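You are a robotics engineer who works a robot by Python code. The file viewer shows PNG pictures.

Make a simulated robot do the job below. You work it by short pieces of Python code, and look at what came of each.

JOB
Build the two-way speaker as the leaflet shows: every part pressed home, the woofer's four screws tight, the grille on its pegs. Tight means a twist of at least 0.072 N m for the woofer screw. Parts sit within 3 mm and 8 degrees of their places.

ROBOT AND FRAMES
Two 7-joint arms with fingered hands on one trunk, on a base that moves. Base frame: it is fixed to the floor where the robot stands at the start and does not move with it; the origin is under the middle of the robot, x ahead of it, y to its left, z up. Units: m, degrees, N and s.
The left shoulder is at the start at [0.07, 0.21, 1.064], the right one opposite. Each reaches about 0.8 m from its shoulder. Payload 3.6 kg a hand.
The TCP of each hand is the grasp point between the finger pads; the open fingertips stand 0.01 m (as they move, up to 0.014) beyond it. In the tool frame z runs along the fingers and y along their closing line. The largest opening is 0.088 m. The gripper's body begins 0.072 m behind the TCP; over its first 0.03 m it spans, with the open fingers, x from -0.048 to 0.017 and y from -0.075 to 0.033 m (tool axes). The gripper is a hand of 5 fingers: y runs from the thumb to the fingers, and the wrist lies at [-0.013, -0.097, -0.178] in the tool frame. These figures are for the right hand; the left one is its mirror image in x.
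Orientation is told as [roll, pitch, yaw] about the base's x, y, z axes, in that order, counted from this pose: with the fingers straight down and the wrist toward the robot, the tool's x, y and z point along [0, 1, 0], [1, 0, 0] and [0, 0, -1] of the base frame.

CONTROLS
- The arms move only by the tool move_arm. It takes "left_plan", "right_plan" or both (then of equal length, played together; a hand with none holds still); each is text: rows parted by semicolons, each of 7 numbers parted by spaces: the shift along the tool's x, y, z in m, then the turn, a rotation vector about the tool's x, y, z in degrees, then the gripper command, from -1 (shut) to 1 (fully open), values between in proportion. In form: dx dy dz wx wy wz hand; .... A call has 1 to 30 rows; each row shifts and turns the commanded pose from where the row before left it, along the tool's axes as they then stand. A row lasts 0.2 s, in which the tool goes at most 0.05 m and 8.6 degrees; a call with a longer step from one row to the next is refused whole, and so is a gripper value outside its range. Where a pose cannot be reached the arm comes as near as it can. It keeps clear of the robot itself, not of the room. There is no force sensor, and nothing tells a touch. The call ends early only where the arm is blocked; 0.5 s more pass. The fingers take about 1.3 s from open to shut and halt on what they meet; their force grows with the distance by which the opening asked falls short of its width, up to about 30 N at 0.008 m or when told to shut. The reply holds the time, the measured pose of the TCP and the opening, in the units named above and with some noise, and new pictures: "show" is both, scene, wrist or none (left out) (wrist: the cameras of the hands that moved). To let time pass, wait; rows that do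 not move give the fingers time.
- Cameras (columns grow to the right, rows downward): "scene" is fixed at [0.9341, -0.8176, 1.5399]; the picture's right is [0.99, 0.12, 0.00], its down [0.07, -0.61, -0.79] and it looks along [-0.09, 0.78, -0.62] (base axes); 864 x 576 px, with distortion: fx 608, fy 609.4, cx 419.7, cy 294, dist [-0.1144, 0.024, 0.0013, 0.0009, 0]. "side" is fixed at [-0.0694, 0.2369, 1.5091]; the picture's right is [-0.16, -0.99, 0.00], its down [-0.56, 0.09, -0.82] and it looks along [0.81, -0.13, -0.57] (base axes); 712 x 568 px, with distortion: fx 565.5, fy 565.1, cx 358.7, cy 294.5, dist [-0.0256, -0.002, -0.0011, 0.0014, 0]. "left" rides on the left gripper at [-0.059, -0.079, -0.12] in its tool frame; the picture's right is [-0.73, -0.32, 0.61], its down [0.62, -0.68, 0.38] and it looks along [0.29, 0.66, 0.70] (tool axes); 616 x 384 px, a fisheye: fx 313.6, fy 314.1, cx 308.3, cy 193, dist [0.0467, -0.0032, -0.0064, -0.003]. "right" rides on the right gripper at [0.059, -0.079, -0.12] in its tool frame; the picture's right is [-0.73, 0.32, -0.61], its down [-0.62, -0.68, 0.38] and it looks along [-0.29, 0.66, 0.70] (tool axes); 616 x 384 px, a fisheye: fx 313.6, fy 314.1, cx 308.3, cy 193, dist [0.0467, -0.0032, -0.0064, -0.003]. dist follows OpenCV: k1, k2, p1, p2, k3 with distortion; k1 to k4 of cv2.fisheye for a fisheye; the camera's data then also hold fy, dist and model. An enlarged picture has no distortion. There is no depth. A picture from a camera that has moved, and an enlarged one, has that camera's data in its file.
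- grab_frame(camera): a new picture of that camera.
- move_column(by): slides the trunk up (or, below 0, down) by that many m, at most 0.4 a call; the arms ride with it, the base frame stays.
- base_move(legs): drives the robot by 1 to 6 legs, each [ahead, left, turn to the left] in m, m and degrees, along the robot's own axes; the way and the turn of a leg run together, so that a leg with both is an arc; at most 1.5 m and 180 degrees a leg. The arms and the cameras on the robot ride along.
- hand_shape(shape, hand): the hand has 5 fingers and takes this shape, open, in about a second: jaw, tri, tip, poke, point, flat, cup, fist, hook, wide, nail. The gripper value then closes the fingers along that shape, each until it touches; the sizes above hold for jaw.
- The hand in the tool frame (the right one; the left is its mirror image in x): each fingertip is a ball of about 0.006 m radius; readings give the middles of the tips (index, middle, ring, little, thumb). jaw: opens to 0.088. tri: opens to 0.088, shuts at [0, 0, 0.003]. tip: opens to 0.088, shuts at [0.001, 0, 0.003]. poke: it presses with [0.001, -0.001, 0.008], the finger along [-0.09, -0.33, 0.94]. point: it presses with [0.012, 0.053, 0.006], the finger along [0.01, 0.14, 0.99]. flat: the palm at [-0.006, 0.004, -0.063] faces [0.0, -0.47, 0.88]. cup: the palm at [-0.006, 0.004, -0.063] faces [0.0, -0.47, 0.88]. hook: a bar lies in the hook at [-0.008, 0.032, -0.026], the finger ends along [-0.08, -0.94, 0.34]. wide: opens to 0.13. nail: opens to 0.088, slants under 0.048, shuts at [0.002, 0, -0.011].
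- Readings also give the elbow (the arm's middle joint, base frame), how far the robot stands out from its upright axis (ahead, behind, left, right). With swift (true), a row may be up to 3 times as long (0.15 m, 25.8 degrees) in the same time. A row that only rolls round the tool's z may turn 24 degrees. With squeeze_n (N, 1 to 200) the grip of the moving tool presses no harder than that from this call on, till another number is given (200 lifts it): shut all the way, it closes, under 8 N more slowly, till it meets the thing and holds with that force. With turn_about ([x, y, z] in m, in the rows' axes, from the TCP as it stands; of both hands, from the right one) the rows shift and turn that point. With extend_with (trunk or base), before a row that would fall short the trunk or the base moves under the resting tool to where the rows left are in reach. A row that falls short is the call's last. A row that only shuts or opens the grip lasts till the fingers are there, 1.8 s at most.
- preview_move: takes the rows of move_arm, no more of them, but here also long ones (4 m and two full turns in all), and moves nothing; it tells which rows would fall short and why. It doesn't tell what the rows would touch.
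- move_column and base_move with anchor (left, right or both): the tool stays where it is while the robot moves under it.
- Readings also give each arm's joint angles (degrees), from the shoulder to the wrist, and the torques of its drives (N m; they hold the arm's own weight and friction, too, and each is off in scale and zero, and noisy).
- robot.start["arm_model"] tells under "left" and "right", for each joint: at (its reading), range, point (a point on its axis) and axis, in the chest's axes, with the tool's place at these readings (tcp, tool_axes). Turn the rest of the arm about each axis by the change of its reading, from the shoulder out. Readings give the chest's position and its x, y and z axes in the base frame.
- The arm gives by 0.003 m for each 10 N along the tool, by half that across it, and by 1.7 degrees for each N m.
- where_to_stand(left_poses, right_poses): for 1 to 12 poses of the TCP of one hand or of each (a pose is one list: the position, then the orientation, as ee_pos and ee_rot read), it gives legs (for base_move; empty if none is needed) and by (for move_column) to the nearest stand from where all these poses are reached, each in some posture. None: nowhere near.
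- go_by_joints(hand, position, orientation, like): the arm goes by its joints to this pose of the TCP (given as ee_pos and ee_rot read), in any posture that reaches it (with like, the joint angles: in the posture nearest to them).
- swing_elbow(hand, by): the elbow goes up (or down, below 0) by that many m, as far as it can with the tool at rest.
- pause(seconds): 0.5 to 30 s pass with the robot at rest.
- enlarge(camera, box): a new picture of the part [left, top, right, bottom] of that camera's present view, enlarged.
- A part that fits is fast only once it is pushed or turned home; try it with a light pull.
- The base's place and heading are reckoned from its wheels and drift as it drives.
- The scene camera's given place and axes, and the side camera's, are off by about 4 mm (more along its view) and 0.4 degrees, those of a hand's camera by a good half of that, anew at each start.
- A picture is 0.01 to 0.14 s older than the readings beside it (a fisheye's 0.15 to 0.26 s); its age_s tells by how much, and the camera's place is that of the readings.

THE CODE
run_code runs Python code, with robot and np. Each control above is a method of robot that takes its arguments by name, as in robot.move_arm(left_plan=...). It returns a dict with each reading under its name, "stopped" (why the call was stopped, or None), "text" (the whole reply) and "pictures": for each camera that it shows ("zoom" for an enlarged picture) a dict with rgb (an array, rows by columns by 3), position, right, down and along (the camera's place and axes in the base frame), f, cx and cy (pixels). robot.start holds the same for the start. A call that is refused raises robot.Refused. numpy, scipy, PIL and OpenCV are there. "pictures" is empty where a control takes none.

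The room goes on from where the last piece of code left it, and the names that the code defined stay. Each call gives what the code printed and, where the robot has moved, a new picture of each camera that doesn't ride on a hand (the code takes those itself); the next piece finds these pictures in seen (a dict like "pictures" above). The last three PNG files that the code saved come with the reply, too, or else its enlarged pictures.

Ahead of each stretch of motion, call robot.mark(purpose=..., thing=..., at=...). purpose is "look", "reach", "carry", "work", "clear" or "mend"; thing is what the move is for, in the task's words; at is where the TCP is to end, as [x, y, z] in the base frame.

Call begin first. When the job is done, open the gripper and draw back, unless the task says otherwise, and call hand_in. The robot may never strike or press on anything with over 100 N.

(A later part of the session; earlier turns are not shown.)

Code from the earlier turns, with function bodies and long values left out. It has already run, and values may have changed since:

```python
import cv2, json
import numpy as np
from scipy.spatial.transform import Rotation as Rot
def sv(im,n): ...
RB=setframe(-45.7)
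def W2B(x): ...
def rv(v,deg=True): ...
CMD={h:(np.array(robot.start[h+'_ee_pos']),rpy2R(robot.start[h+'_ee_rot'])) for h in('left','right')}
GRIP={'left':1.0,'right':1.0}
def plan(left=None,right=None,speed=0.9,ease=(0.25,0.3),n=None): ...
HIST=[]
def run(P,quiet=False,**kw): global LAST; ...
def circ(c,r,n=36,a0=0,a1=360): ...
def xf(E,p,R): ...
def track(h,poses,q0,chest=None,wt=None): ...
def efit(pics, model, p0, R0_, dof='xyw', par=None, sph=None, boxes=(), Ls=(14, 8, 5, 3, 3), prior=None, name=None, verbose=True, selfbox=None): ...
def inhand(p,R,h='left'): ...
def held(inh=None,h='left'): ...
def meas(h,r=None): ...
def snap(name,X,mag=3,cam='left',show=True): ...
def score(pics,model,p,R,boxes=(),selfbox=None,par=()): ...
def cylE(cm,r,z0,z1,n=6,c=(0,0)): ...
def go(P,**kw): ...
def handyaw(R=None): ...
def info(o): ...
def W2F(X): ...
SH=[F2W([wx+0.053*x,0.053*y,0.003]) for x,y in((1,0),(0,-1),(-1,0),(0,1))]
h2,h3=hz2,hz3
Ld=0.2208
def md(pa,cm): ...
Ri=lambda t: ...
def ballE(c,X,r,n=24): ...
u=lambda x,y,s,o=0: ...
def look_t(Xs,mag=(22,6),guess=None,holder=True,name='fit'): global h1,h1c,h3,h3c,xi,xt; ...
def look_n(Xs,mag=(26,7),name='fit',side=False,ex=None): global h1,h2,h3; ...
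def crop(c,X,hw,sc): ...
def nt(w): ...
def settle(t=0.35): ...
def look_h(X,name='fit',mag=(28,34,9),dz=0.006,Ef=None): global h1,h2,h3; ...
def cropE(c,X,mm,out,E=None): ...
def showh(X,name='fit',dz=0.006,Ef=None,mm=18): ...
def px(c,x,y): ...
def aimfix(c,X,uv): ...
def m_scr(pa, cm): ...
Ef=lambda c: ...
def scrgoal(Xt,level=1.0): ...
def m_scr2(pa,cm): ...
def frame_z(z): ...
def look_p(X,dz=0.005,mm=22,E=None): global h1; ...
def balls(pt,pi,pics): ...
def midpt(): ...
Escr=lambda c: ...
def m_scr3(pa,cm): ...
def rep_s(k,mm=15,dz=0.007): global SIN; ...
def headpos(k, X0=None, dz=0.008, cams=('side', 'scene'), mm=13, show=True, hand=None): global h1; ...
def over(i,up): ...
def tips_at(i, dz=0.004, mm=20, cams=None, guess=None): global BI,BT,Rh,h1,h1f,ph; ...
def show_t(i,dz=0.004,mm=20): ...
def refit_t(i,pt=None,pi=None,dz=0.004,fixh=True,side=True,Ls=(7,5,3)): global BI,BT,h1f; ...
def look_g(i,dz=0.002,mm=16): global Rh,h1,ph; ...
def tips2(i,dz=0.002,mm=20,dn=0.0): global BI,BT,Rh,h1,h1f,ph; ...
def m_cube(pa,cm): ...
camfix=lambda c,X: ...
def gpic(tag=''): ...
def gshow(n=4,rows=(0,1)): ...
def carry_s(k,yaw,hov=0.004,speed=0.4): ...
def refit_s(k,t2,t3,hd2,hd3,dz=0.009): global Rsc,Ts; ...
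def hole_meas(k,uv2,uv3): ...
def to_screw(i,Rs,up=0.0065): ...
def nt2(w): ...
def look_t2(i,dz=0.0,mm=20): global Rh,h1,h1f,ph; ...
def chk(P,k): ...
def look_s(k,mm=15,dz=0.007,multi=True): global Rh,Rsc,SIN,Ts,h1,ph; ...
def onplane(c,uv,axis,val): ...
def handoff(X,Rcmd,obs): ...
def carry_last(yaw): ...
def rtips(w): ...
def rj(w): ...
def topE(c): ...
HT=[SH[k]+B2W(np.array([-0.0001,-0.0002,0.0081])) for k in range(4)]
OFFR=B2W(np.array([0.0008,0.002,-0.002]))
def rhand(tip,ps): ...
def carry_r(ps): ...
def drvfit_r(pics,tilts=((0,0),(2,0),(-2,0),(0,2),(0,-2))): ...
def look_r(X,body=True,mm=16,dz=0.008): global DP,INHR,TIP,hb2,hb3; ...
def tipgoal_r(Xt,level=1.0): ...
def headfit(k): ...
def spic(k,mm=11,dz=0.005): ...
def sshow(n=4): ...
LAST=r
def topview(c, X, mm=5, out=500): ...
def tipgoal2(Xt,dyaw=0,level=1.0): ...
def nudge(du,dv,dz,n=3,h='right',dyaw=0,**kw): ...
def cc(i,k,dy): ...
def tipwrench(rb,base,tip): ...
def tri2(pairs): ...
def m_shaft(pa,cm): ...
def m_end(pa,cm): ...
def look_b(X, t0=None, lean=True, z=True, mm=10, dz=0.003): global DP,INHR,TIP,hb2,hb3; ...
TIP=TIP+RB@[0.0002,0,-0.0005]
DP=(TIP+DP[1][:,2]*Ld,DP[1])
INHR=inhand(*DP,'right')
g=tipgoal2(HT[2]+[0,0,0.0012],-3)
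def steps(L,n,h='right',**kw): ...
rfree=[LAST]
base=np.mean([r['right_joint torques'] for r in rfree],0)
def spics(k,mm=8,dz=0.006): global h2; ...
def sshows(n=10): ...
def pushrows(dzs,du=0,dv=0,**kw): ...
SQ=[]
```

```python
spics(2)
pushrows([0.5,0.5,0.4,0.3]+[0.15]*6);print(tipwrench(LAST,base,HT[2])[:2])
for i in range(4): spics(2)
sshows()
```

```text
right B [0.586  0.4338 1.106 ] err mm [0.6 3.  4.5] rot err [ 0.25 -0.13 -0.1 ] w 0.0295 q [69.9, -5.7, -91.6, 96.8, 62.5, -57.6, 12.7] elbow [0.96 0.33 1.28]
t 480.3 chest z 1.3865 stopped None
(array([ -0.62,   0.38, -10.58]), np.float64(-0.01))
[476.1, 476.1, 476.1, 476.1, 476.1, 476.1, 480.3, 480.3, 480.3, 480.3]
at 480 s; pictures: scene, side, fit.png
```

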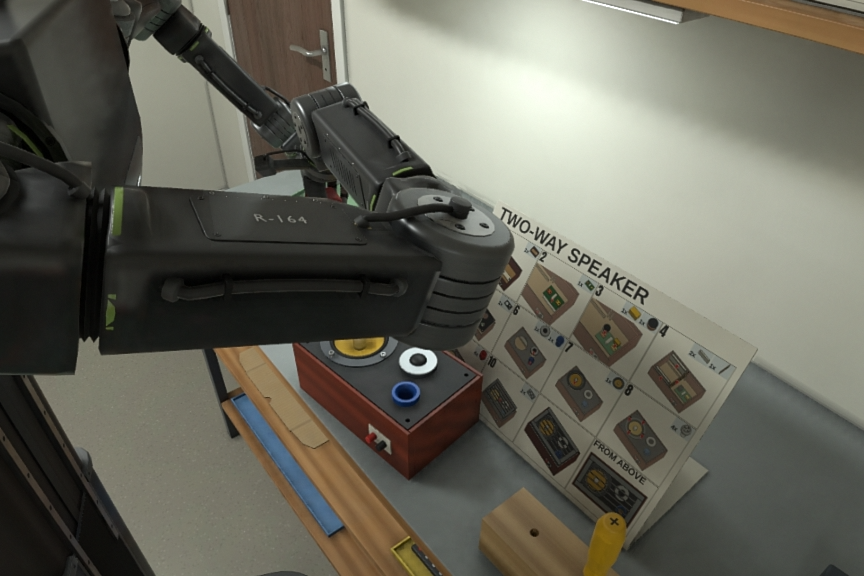

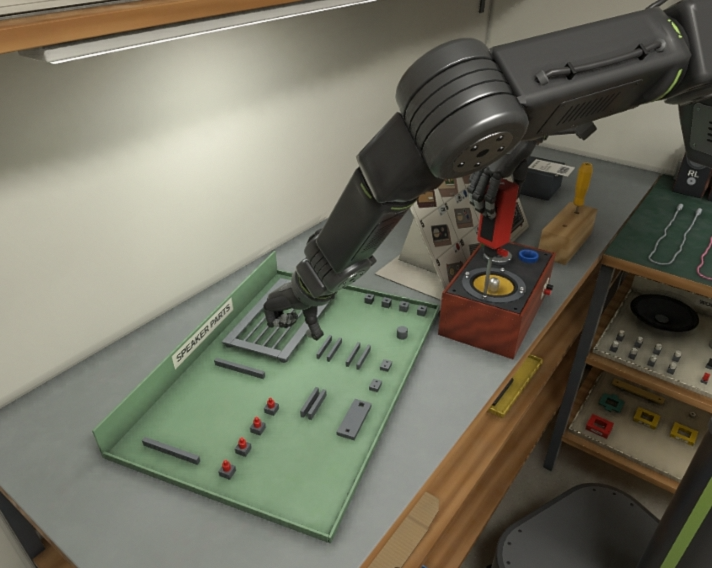

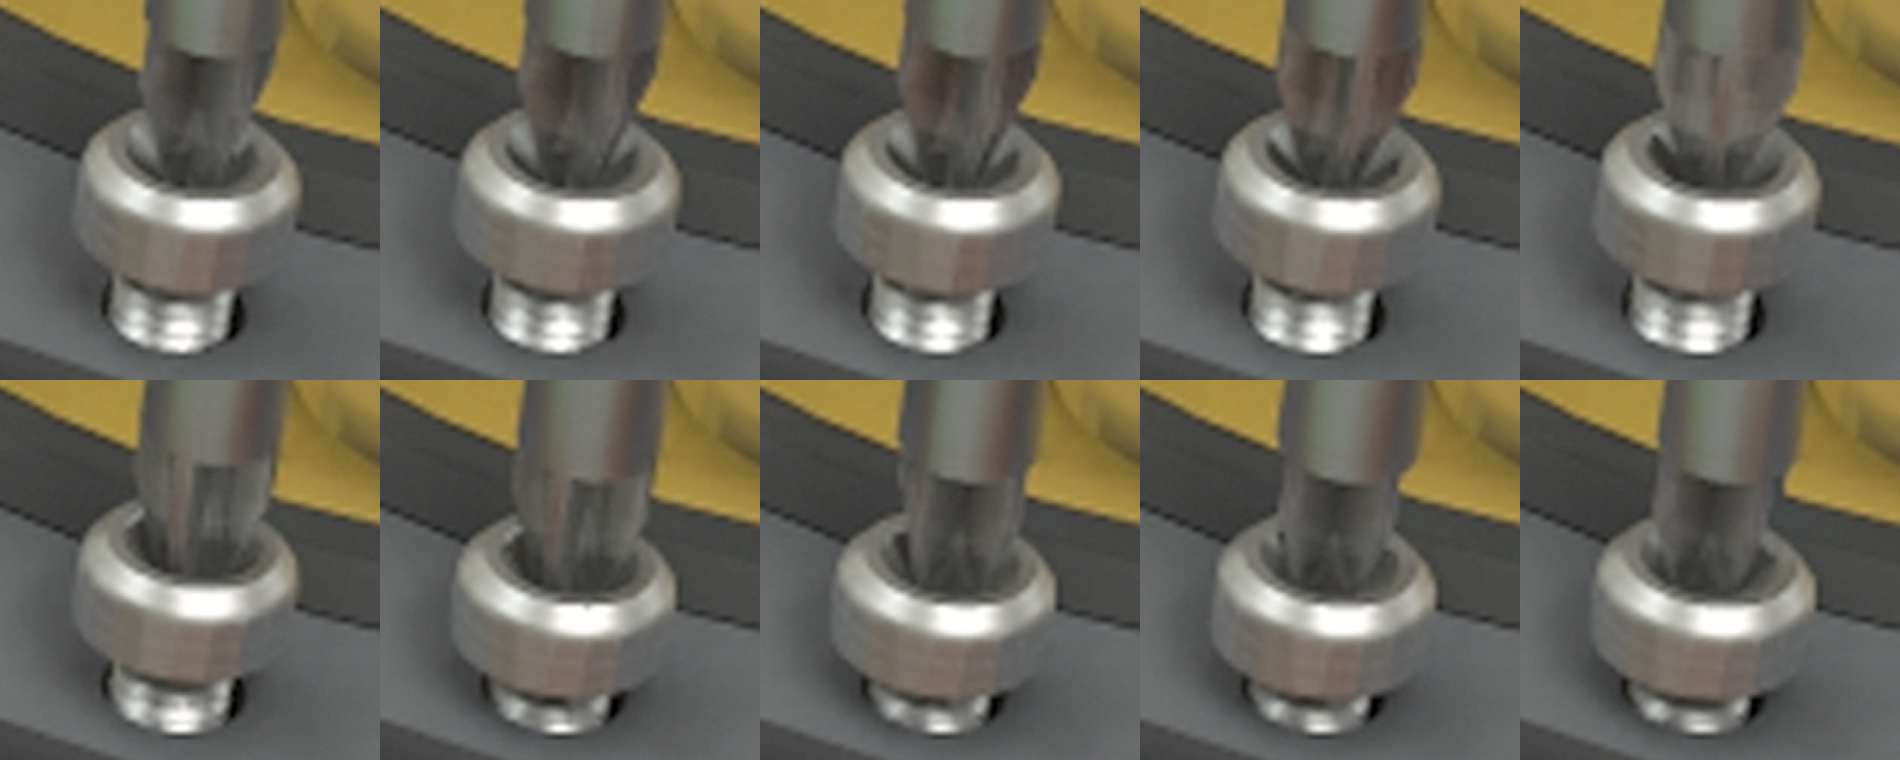

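```python
def hl(im):
    g=im.astype(float).mean(2);s=cv2.GaussianBlur(g,(0,0),5)[170:305,160:250].mean(1);i=int(np.argmax(s));return 170+i
print([hl(g[0]) for g in SQ])
Y0=hl(SQ[0][0])
def drive(k,Y0,sunk0,base,extra=1.0,hold=2.2,tmax=12):
    # follow the screw down; stop when it has been flush for `hold` seconds
    t0=LAST['time_s'];done=sunk0;tf=None;log=[]
    while True:
        spics(k);s=(hl(SQ[-1][0])-Y0)/19.8
        if s>3.55 and tf is None: tf=LAST['time_s']
        want=min(s+0.25,3.9)+extra*min(1,max(0,(s-2.5)));d=float(np.clip(want-done,0,1.2));done+=d
        if (tf is not None and LAST['time_s']-tf>=hold) or LAST['time_s']-t0>tmax: break
        pushrows([d/2,d/2],quiet=True);F,M=tipwrench(LAST,base,HT[k])[:2];log.append((LAST['time_s'],round(s,2),round(done,2),float(F[2]),float(M),LAST['right_joint torques'][6],LAST['right_width']))
    for l in log: print(l)
    return done
dn=drive(2,Y0,1.3,base)
print('err',np.round(W2B(meas('right')[0]-CMD['right'][0])*1000,1))
nudge(0,0,5.0,n=2);spics(2)
sshows(15)
```

```text
[213, 213, 213, 214, 214, 223, 238, 239, 240, 240]
(484.2, 2.47, 2.5, -9.71, -0.077, -0.01, 0.029)
(484.7, 2.58, 2.9, -8.79, 0.04, -0.07, 0.029)
(485.4, 2.78, 3.31, -11.65, -0.103, -0.01, 0.029)
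(485.9, 3.03, 3.81, -10.99, -0.042, -0.02, 0.029)
(486.5, 3.38, 4.52, -11.03, 0.009, -0.09, 0.029)
(487.4, 3.74, 4.9, -11.86, -0.186, 0.06, 0.0296)
(487.9, 3.89, 4.9, -11.87, -0.413, 0.21, 0.0296)
(488.6, 3.89, 4.9, -11.15, -0.06, -0.03, 0.0296)
(489.1, 3.89, 4.9, -10.43, -0.139, 0.05, 0.0297)
err [1.2 2.3 3.1]
right B [0.5859 0.4333 1.1017] err mm [ 0.6  2.6 -1.3] rot err [ 0.08 -0.04  0.05] w 0.0297 q [69.6, -5.6, -91.8, 96.9, 62.4, -57.5, 12.5] elbow [0.96 0.33 1.28]
t 490.1 chest z 1.3871 stopped None
[480.3, 480.3, 480.3, 480.3, 480.3, 484.2, 484.7, 485.4, 485.9, 486.5, 487.4, 487.9, 488.6, 489.1, 490.1]
at 490 s; pictures: scene, side, fit.png
```

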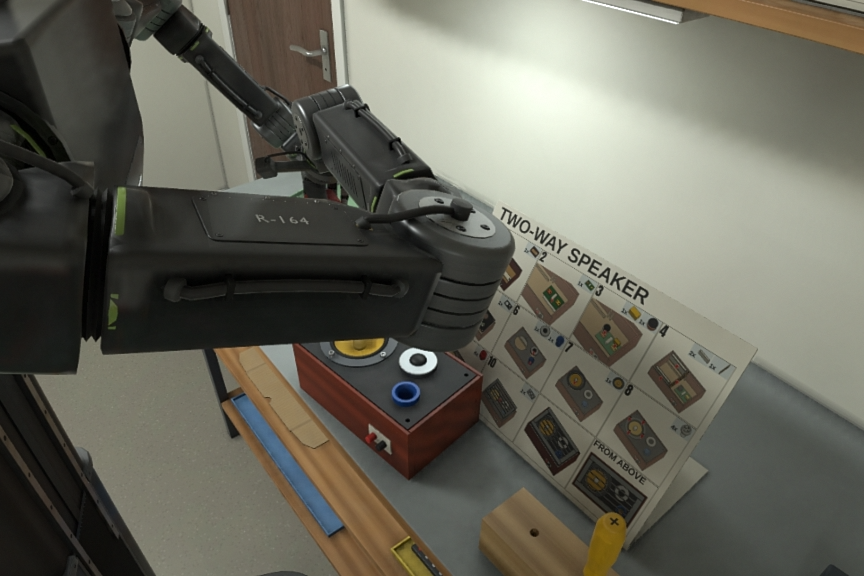

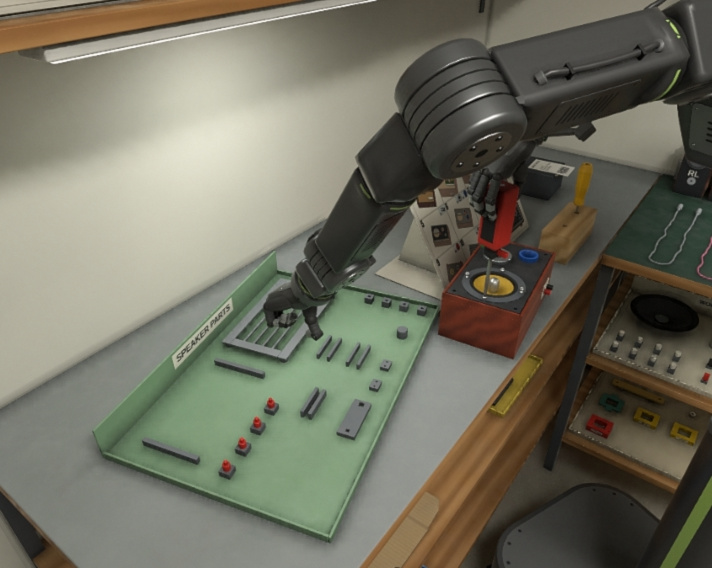

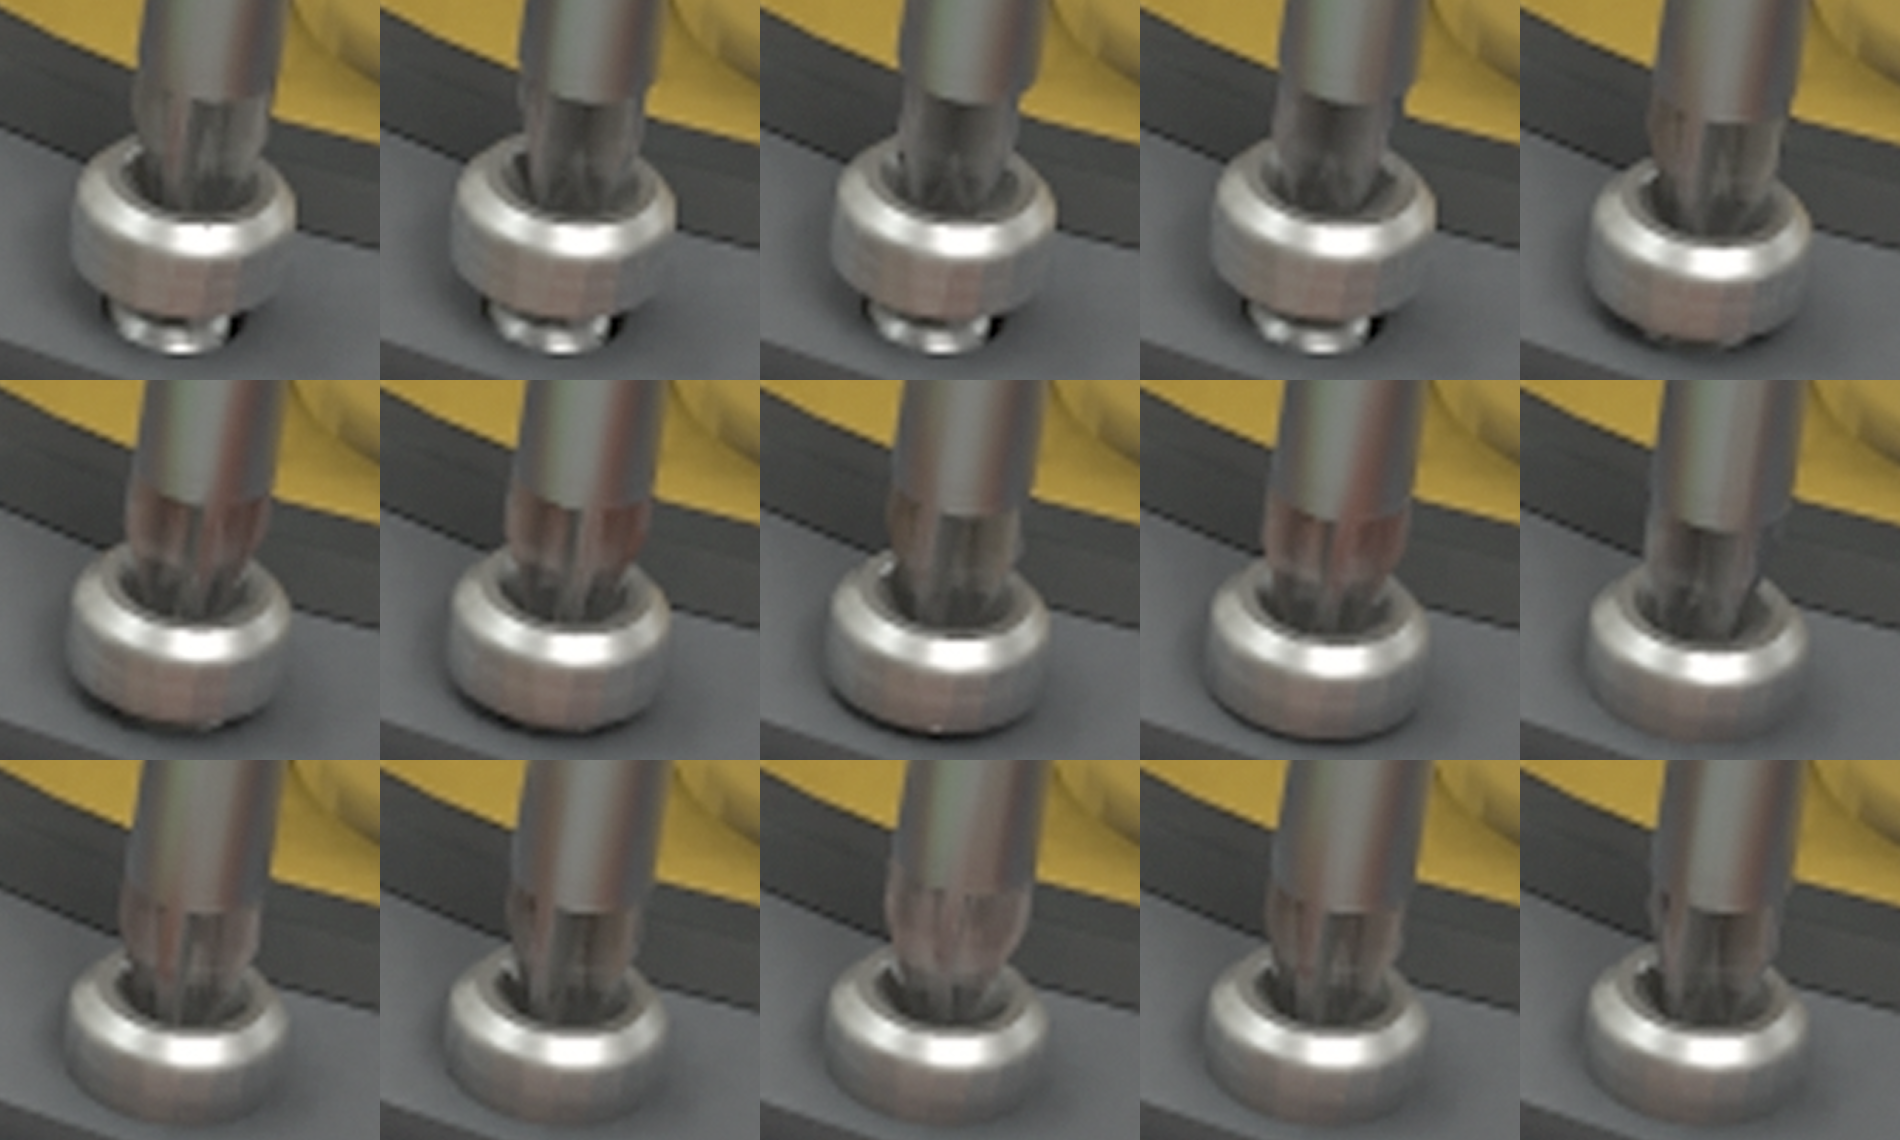

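```python
HT[2]=HT[2]-[0,0,0.0039]
h1=snap('h1',HT[2]+[0,0,0.004],5,'right',show=False)
sv(np.hstack([cropE(h1,HT[2],45,700,xf(circ((0,0,0),0.0028,16),HT[2],RB)),cropE(h1,HT[2],12,700,xf(circ((0,0,0),0.0028,16),HT[2],RB))]),'a.png')
```

```text
at 490 s; pictures: a.png
```

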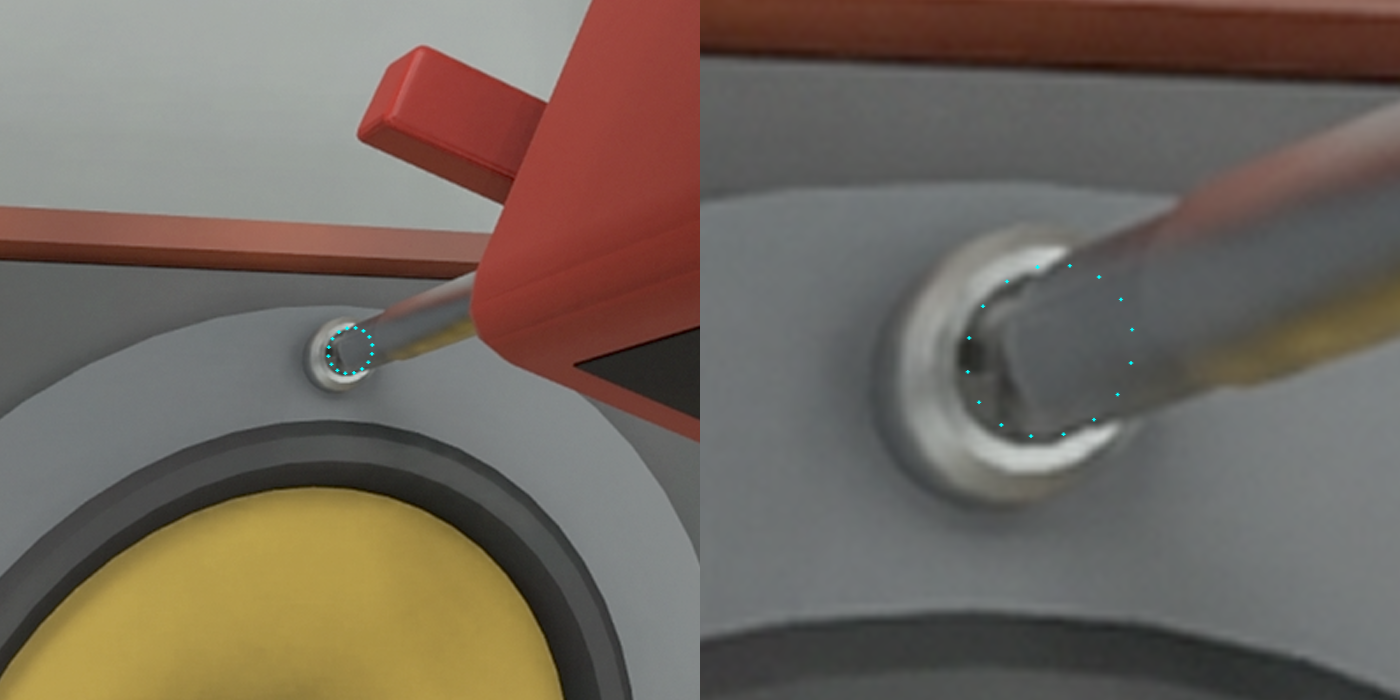

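```python
def m_head(pa,cm):
    a=np.degrees(np.arctan2(cm[1],cm[0]))
    return np.vstack([circ((0,0,-0.004),0.00455,14,a-75,a+75),circ((0,0,0),0.00285,14,a-75,a+75)])
def m_sh2(pa,cm):
    el=np.degrees(np.arctan2(cm[2],np.hypot(cm[0],cm[1])))
    if el>55: return np.vstack([cylE(cm,0.0029,0.012,0.021,8),cylE(cm,0.0033,0.027,0.05,14)])
    return np.vstack([cylE(cm,0.0029,0.0095,0.020,12),cylE(cm,0.0033,0.025,0.036,8)])
def look_c(k,z=True,mm=10,dz=0.003,t0=None):
    global h1,h2,TIP,DP,INHR
    X=HT[k];ph,Rh=held(INHR,'right');tp=ph-Rh[:,2]*Ld;t1=tp if t0 is None else t0
    h2=snap('h2',X+[0,0,0.012],16,'side',show=False);h1=snap('h1',X+[0,0,0.006],5.5,'right',show=False)
    res=[]
    for d in((0,0),(1.2,0),(-1.2,0),(0,1.2),(0,-1.2)):
        f_=efit([h1],m_head,X+RB@[d[0]*0.001,d[1]*0.001,0],RB,'xy',Ls=(6,4,3),verbose=False);res.append((score([h1],m_head,f_[0],f_[1],(),None,()),f_))
    res.sort(key=lambda x:-x[0]);dl=res[0][1][0]-X;h1['position']=h1['position']-dl
    print('hand cam shift',np.round(W2B(dl)*1000,2),'sc %.2f'%res[0][0]);res=[]
    for d in[(0,0),(1.5,0),(-1.5,0),(0,1.5),(0,-1.5)]:
        f_=efit([h2,h1],m_sh2,t1+RB@[d[0]*0.001,d[1]*0.001,0],Rh,'xy',Ls=(8,5,3,3),verbose=False);res.append((score([h2,h1],m_sh2,f_[0],f_[1],(),None,()),f_))
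    res.sort(key=lambda x:-x[0]);TIP=res[0][1][0];sc=res[0][0]
    if z:
        me=lambda pa,cm:m_end(pa,cm)[-5:];res=[]
        for d in(0,0.7,-0.7,1.4,-1.4):
            f_=efit([h2],me,TIP+[0,0,d*0.001],Rh,'z',Ls=(4,3),verbose=False);res.append((score([h2],me,f_[0],f_[1],(),None,())-0.02*abs(d),f_))
        res.sort(key=lambda x:-x[0]);TIP=res[0][1][0]
    pm,Rm=meas('right');G=pm+Rm@GAX;zz=(G-TIP)/np.linalg.norm(G-TIP)
    ax=np.cross(Rh[:,2],zz);Rh=rv(ax,False)@Rh
    DP=(TIP+Rh[:,2]*Ld,Rh);INHR=inhand(*DP,'right')
    print('tip-target mm',np.round(W2B(TIP-X)*1000,2),'(vs predicted',np.round(W2B(TIP-tp)*1000,2),'sc %.2f) lean deg'%sc,np.round(np.degrees(W2B(Rh[:,2])[:2]),2),'top in tool',np.round(INHR[0]*1000,1))
    Ef=lambda c:np.vstack([xf(m_sh2([],(c['position']-TIP)@Rh),TIP,Rh),xf(m_end([],(c['position']-TIP)@Rh)[-5:],TIP,Rh),xf(m_head([],(c['position']-X)@RB),X,RB)])
    sv(np.hstack([cropE(c,X+[0,0,dz],mm,720,Ef(c)) for c in(h2,h1)]),'fit.png')
Rm=INHR[1];t_=INHR[0];GAX=t_+Rm[:,2]*(0-t_[2])/Rm[2,2];print('axis at TCP level',GAX*1000)
look_c(2,z=False,t0=HT[2]-[0,0,0.0026])
```

```text
axis at TCP level [-6.9812 -1.3896  0.    ]
hand cam shift [ 0.36 -0.21  0.  ] sc 0.89
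tip-target mm [ 0.6 -1.3 -2.6] (vs predicted [ 0.56 -1.84  2.69] sc 0.76) lean deg [-0.54  0.65] top in tool [ -7.3  -1.8 -43. ]
at 490 s; pictures: fit.png
```

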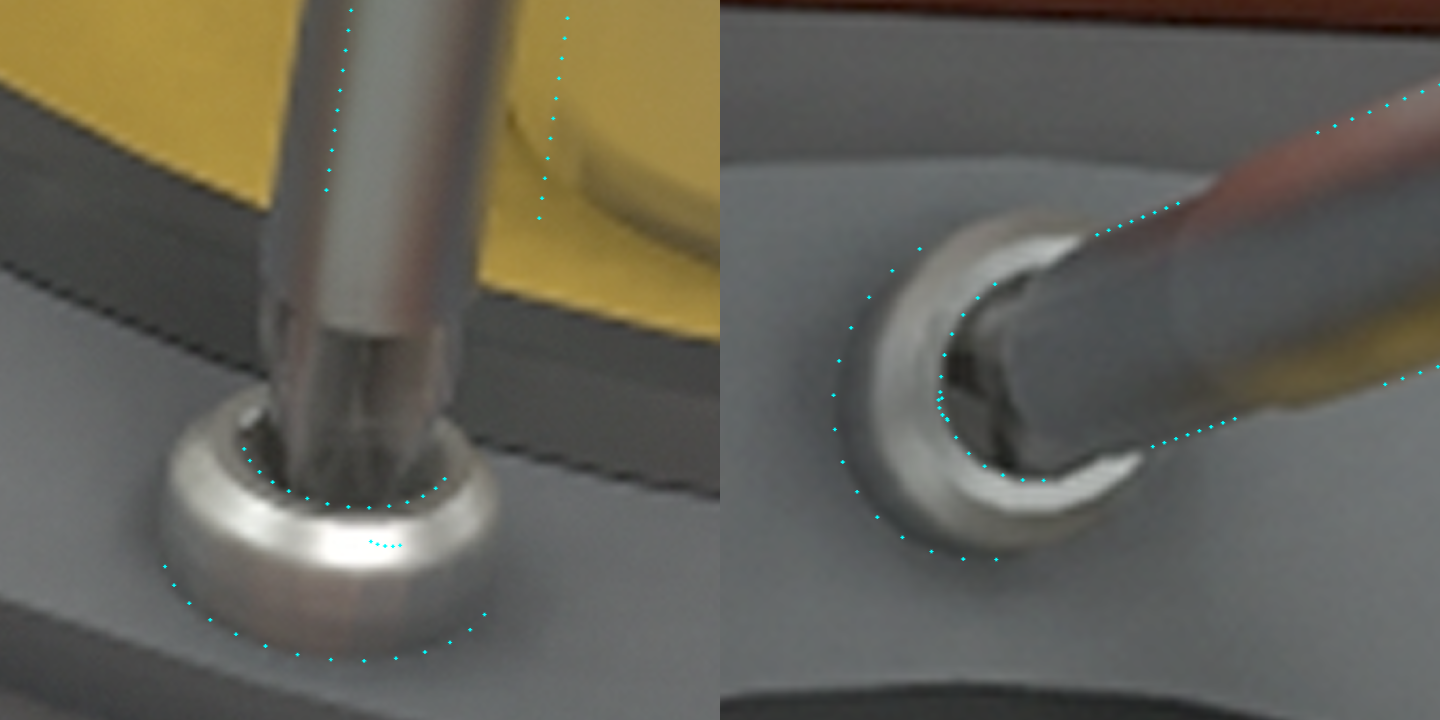

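```python
def settip(T):
    global TIP,DP,INHR
    TIP=np.array(T);Rh=held(INHR,'right')[1];pm,Rm=meas('right');G=pm+Rm@GAX;zz=(G-TIP)/np.linalg.norm(G-TIP)
    Rh=rv(np.cross(Rh[:,2],zz),False)@Rh;DP=(TIP+Rh[:,2]*Ld,Rh);INHR=inhand(*DP,'right');print('lean',np.round(np.degrees(W2B(Rh[:,2])[:2]),2),'top in tool',np.round(INHR[0]*1000,1),'yaw',handyaw(Rh))
settip(HT[2]-[0,0,0.0029])
def hop(k0,k1,ps,hov=0.0028):
    pc,Rc=CMD['right'];g=rhand(HT[k1]+[0,0,hov],ps);top=g[0][2]+0.011
    a=pc*0.8+g[0]*0.2;a[2]=top;b=pc*0.2+g[0]*0.8;b[2]=top
    Rm_=lambda t:rv(Rot.from_matrix(g[1]@Rc.T).as_rotvec()*t,False)@Rc
    w=[(pc+[0,0,0.009],Rc),(a,Rm_(0.2)),(b,Rm_(0.8)),(g[0]+[0,0,0.005],g[1]),g]
    P=plan(right=w,n=8)
    for p,R,_ in P['right']:
        t=p+OFFR+R@INHR[0]-(R@INHR[1])[:,2]*Ld;print(np.round(W2F(t)*1000,1),end='')
    print();return P
PS=-16
P=hop(2,1,PS)
o=track('right',[(a,b) for a,b,_ in P['right']],LAST['right_joint angles']);print(info(o))
robot.mark(purpose='carry',thing='driver to the third woofer screw',at=[float(x) for x in P['right'][-1][0]])
go(P);robot.pause(seconds=0.5) if False else None
look_c(1)
```

```text
lean [-0.35  0.23] top in tool [ -7.1  -2.  -42.7] yaw -13.31314431370113
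[-107.9   -0.9    9.1][-103.8   -5.    20.9][-93.8 -14.7  24.8][-83.3 -25.1  24.8][-72.7 -35.5  24.8][-62.2 -45.9  24.3][-54.8 -53.1  18.6][-54.8 -53.1  13.8]
n8 [69, 8, -92, 116, 57, -61, 22] err0.0 q6[-61,-58] dq4 q4max116
right B [0.6449 0.3866 1.1141] err mm [-0.4  1.7  0.8] rot err [-0.01 -0.05 -0.13] w 0.0289 q [69.3, 7.4, -91.3, 116.1, 56.8, -61.4, 21.7] elbow [1.03 0.3  1.28]
t 492.1 chest z 1.3874 stopped None
hand cam shift [-0.92  0.21  0.  ] sc 0.75
tip-target mm [-0.61 -0.79  5.21] (vs predicted [ 0.41 -0.44 -0.41] sc 0.63) lean deg [-0.19  0.16] top in tool [ -7.1  -1.9 -42.3]
at 492 s; pictures: scene, side, fit.png
```

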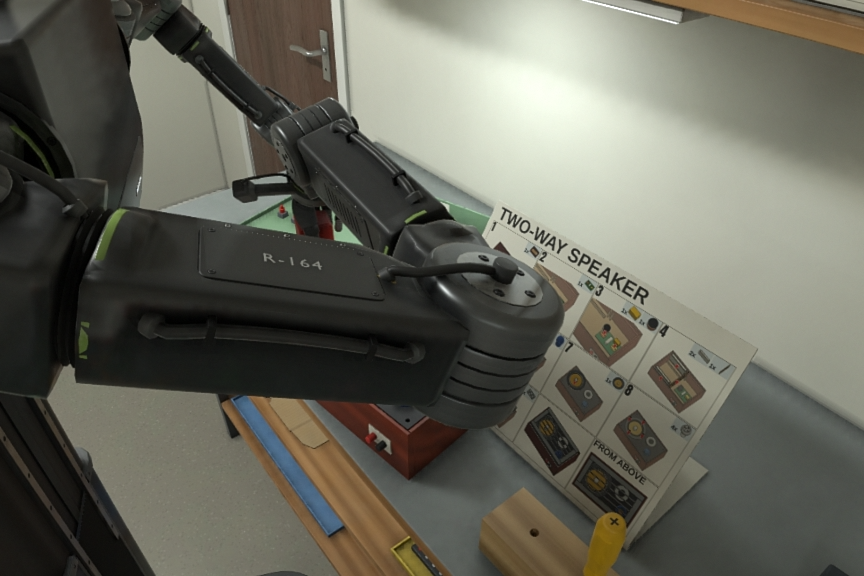

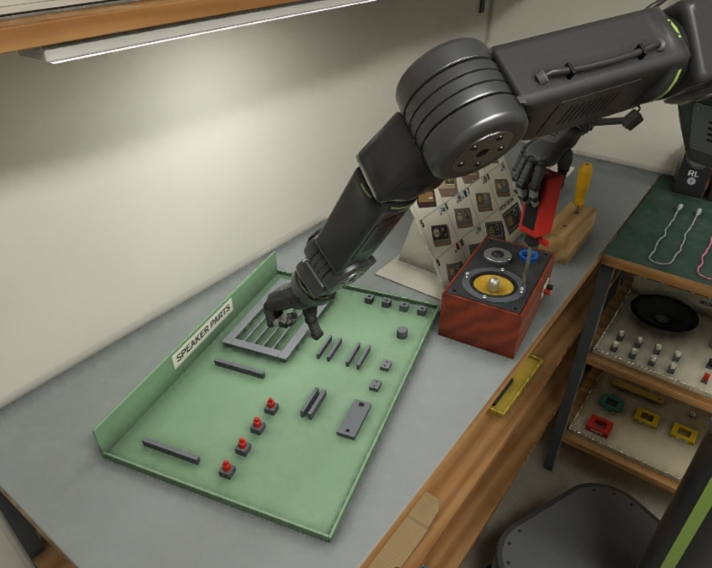

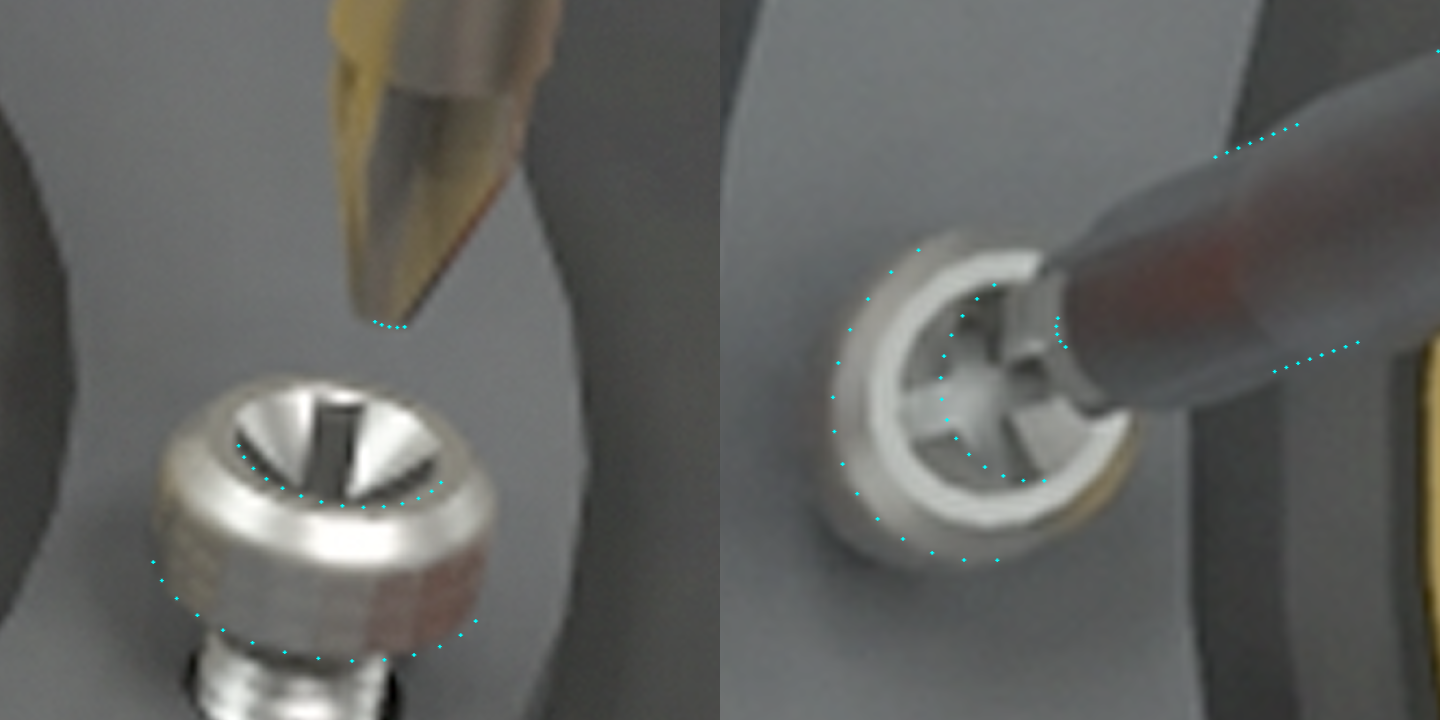

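```python
def m_head(pa,cm):
    a=np.degrees(np.arctan2(cm[1],cm[0]))
    return np.vstack([circ((0,0,0),0.0037,18,a-100,a+100),circ((0,0,0),0.00285,18,a-100,a+100)])
g=tipgoal2(HT[1]+[0,0,0.0003],0)
print(np.round(W2B(g[0]-CMD['right'][0])*1000,2))
robot.mark(purpose='work',thing='third woofer screw',at=[float(x) for x in g[0]])
go(plan(right=[g],n=3))
look_c(1,z=False)
```

```text
[ 1.19  0.31 -4.91]
right B [0.6478 0.3868 1.1104] err mm [1.3 1.6 2. ] rot err [-0.16 -0.19 -0.11] w 0.029 q [68.8, 7.7, -91.7, 115.8, 56.4, -60.9, 21.2] elbow [1.03 0.3  1.27]
t 493.1 chest z 1.3874 stopped None
hand cam shift [0.3  1.49 0.  ] sc 0.58
tip-target mm [ 2.14 -2.61  1.47] (vs predicted [-0.01 -2.08  0.  ] sc 0.61) lean deg [-0.13  0.81] top in tool [ -7.6  -1.7 -42.3]
at 493 s; pictures: scene, side, fit.png
```

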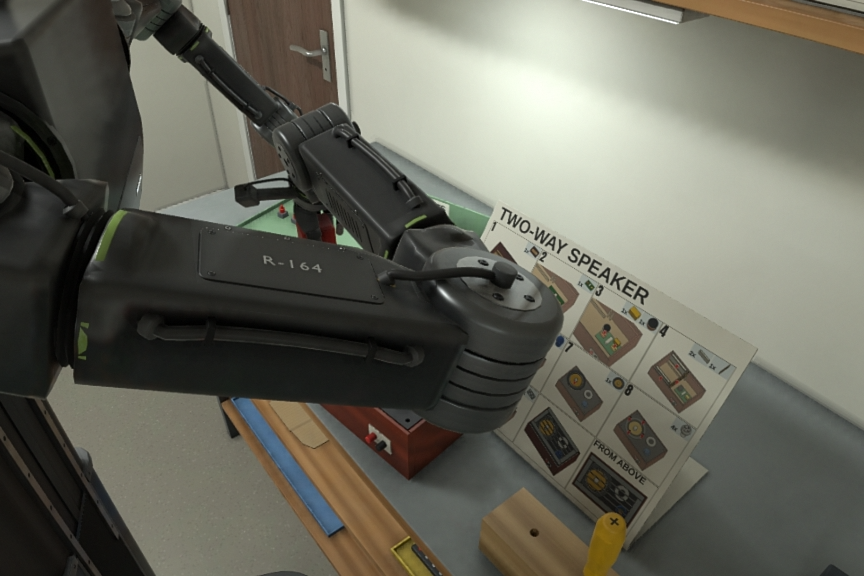

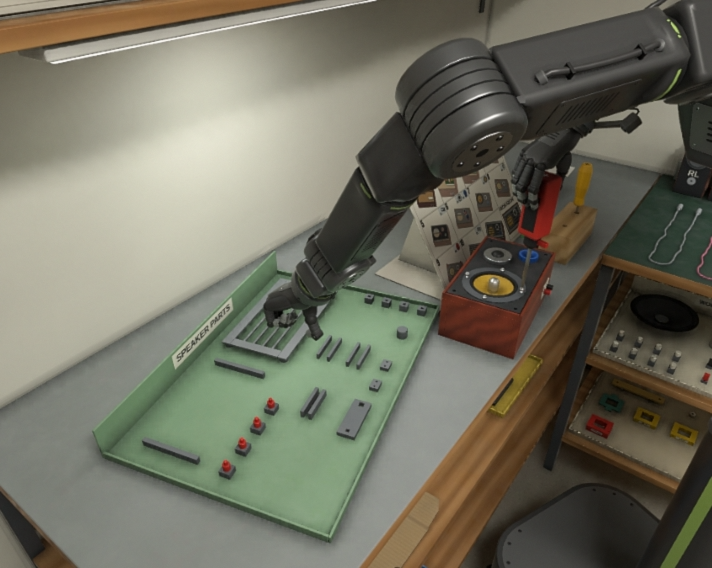

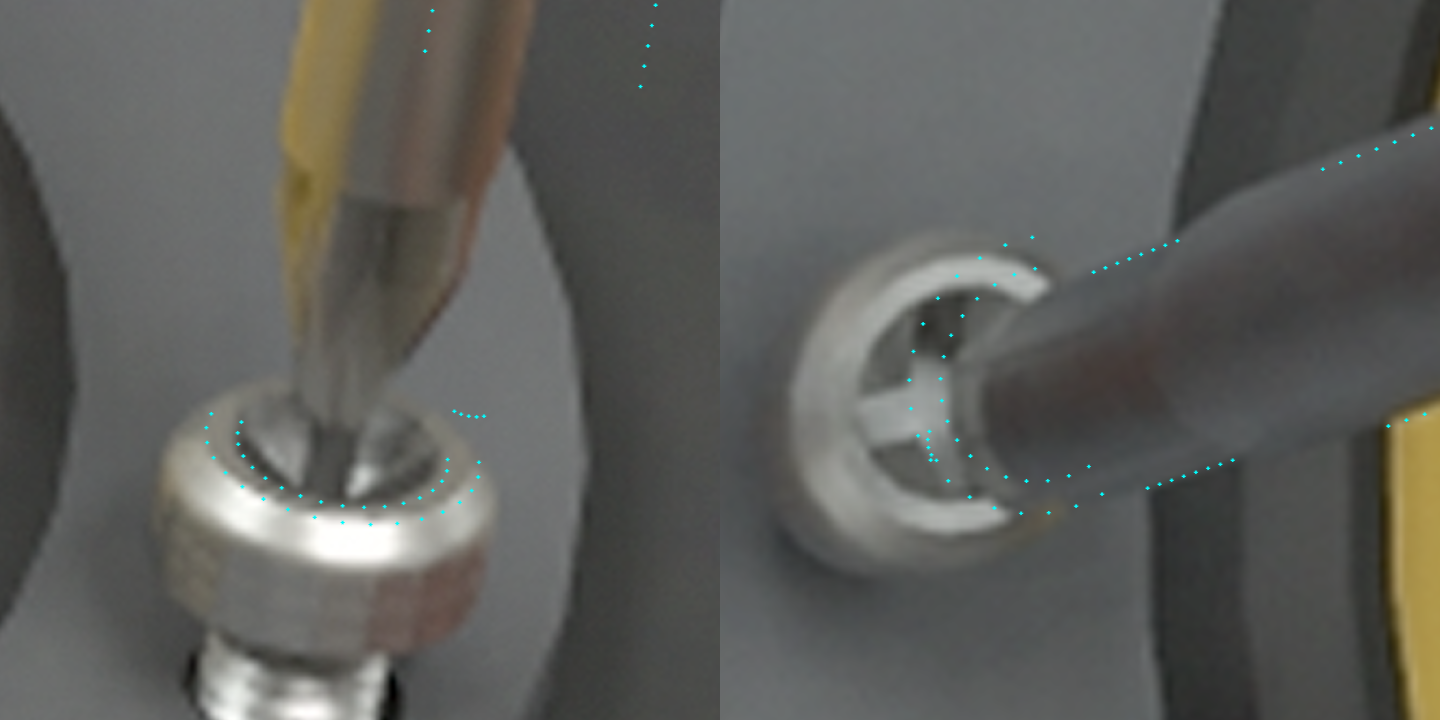

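```python
rfree=[HIST[-2],HIST[-1]]
steps([(-1.0,-0.5,-0.7),(-1.0,-0.5,-3.6)],5)
base=np.mean([r['right_joint torques'] for r in rfree],0);print(tipwrench(LAST,base,HT[1])[:2])
def two(k,mm=10,dz=0.002):
    global h1,h2
    h2=snap('h2',HT[k]+[0,0,dz],28,'side',show=False);h1=snap('h1',HT[k]+[0,0,dz],6,'right',show=False)
    sv(np.hstack([cropE(c,HT[k]+[0,0,dz],mm,720,None) for c in(h2,h1)]),'fit.png')
two(1)
```

```text
right B [0.6458 0.3866 1.1076] err mm [0.3 1.9 2.8] rot err [ 0.14  0.07 -0.02] w 0.0287 q [68.4, 7.7, -91.9, 115.8, 55.7, -60.5, 21.3] elbow [1.03 0.3  1.27]
t 494.3 chest z 1.3875 stopped None
(array([ 0.35,  0.24, -3.65]), np.float64(-0.102))
at 494 s; pictures: scene, side, fit.png
```

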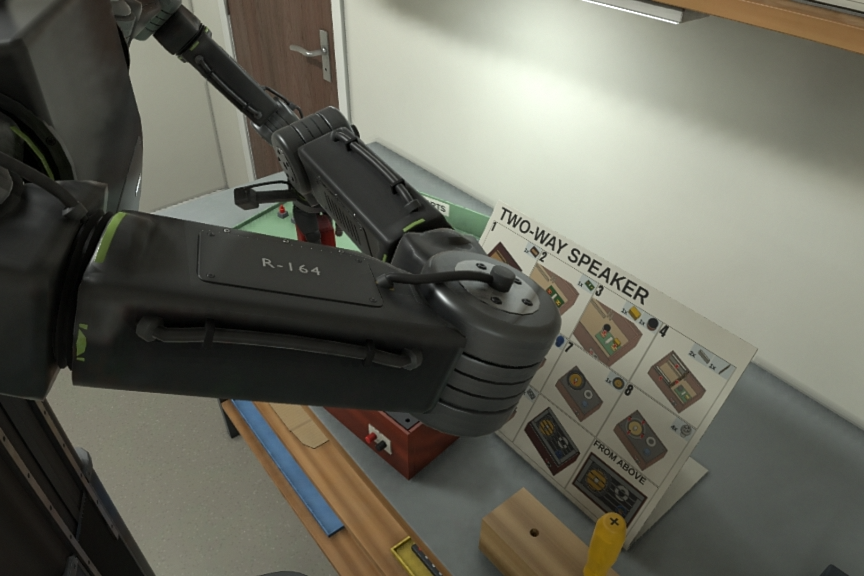

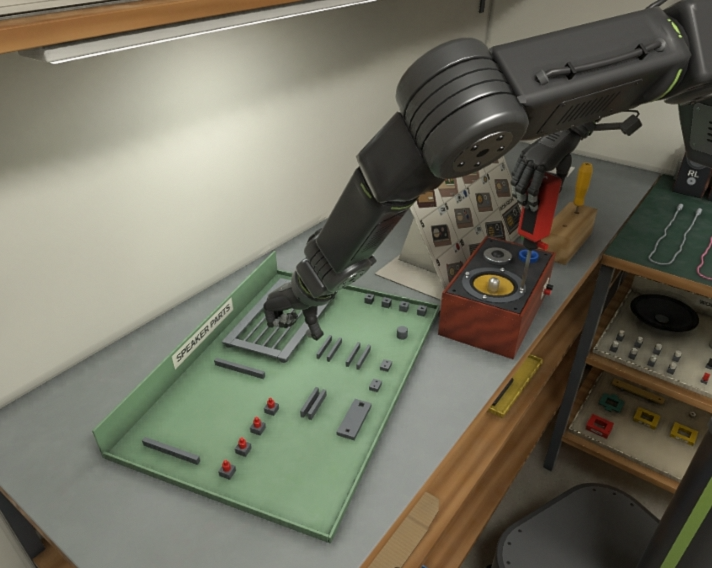

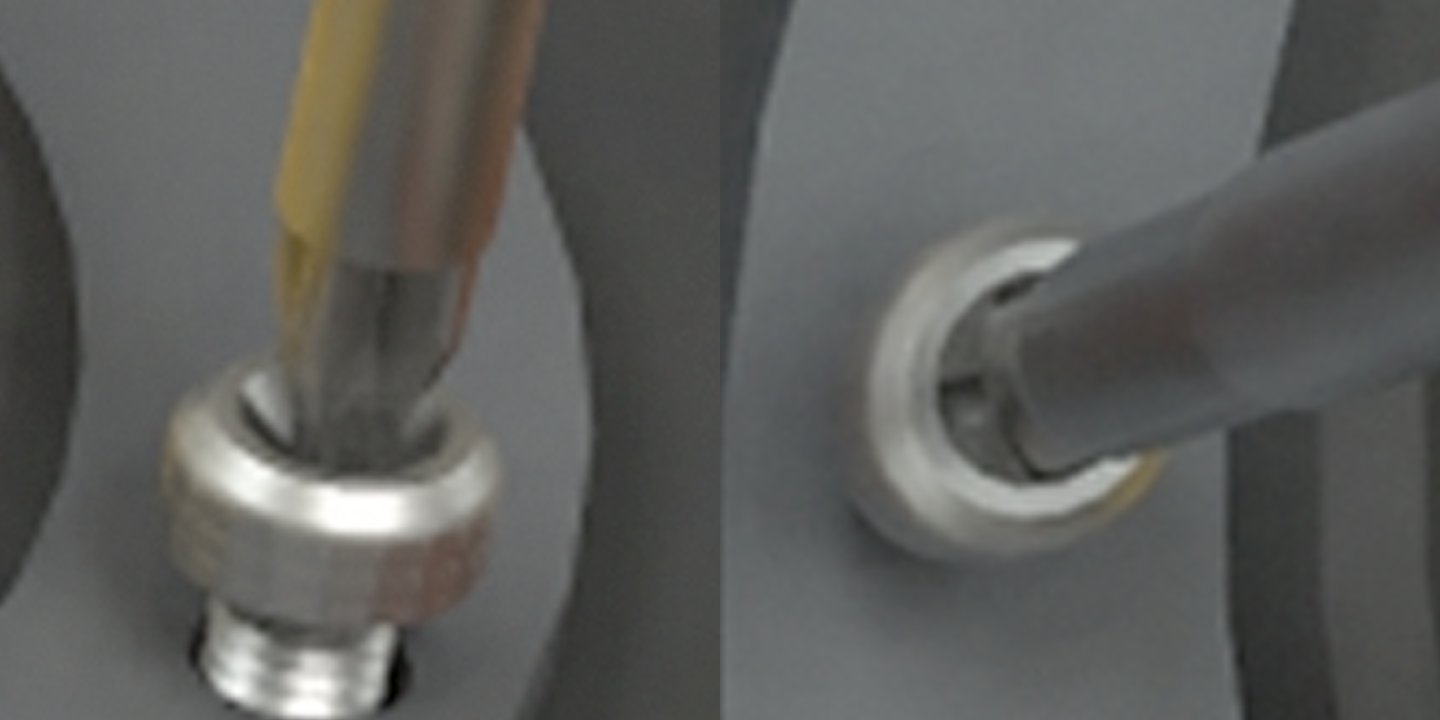

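```python
def drive2(k,base,hold=2.3,tmax=18):
    global SQ
    SQ=[];spics(k);Y0=hl(SQ[0][0]);t0=LAST['time_s'];tf=None;log=[]
    pushrows([0.9,0.9,0.7,0.4,0.15,0.15],0,0.15,quiet=True)
    while True:
        F,M=tipwrench(LAST,base,HT[k])[:2];spics(k);s=(hl(SQ[-1][0])-Y0)/19.8
        log.append((LAST['time_s'],round(s,2),float(F[2]),float(M),LAST['right_joint torques'][6],LAST['right_width']))
        if s>3.6 and tf is None: tf=LAST['time_s']
        if (tf is not None and LAST['time_s']-tf>=hold) or LAST['time_s']-t0>tmax: break
        if LAST['time_s']-t0>5 and s<0.4: print('no progress');break
        n=6 if s<2.9 else 2;rate=0.09 if tf is None else 0.0;Ft=10.5 if s<2.5 else 12.5
        d=float(np.clip((Ft+F[2])*0.3,-0.3,1.0))+rate*n
        pushrows([max(d,0)/n]*n,quiet=True)
    for l in log: print(l)
    print('err',np.round(W2B(meas('right')[0]-CMD['right'][0])*1000,1))
drive2(1,base)
nudge(0,0,5.0,n=2);spics(1)
sshows(20)
```

```text
(495.6, 0.45, -9.35, -0.032, -0.07, 0.0288)
(497.1, 1.57, -9.28, -0.124, 0.0, 0.0291)
(498.6, 2.37, -7.76, -0.023, -0.08, 0.0292)
(500.0, 3.23, -8.83, -0.169, 0.02, 0.029)
(500.7, 3.69, -11.03, -0.155, 0.0, 0.0294)
(501.7, 4.04, -10.45, -0.386, 0.26, 0.0285)
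(502.8, 4.04, -9.46, -0.17, 0.04, 0.0288)
(503.7, 4.04, -10.38, -0.116, -0.02, 0.0291)
err [-0.1  1.4  6. ]
right B [0.6464 0.3867 1.1031] err mm [0.9 1.8 2.8] rot err [0.04 0.07 0.19] w 0.0291 q [67.9, 7.7, -92.2, 115.2, 55.4, -60.1, 20.8] elbow [1.03 0.3  1.27]
t 504.4 chest z 1.3872 stopped None
[494.3, 495.6, 497.1, 498.6, 500.0, 500.7, 501.7, 502.8, 503.7, 504.4]
at 504 s; pictures: scene, side, fit.png
```

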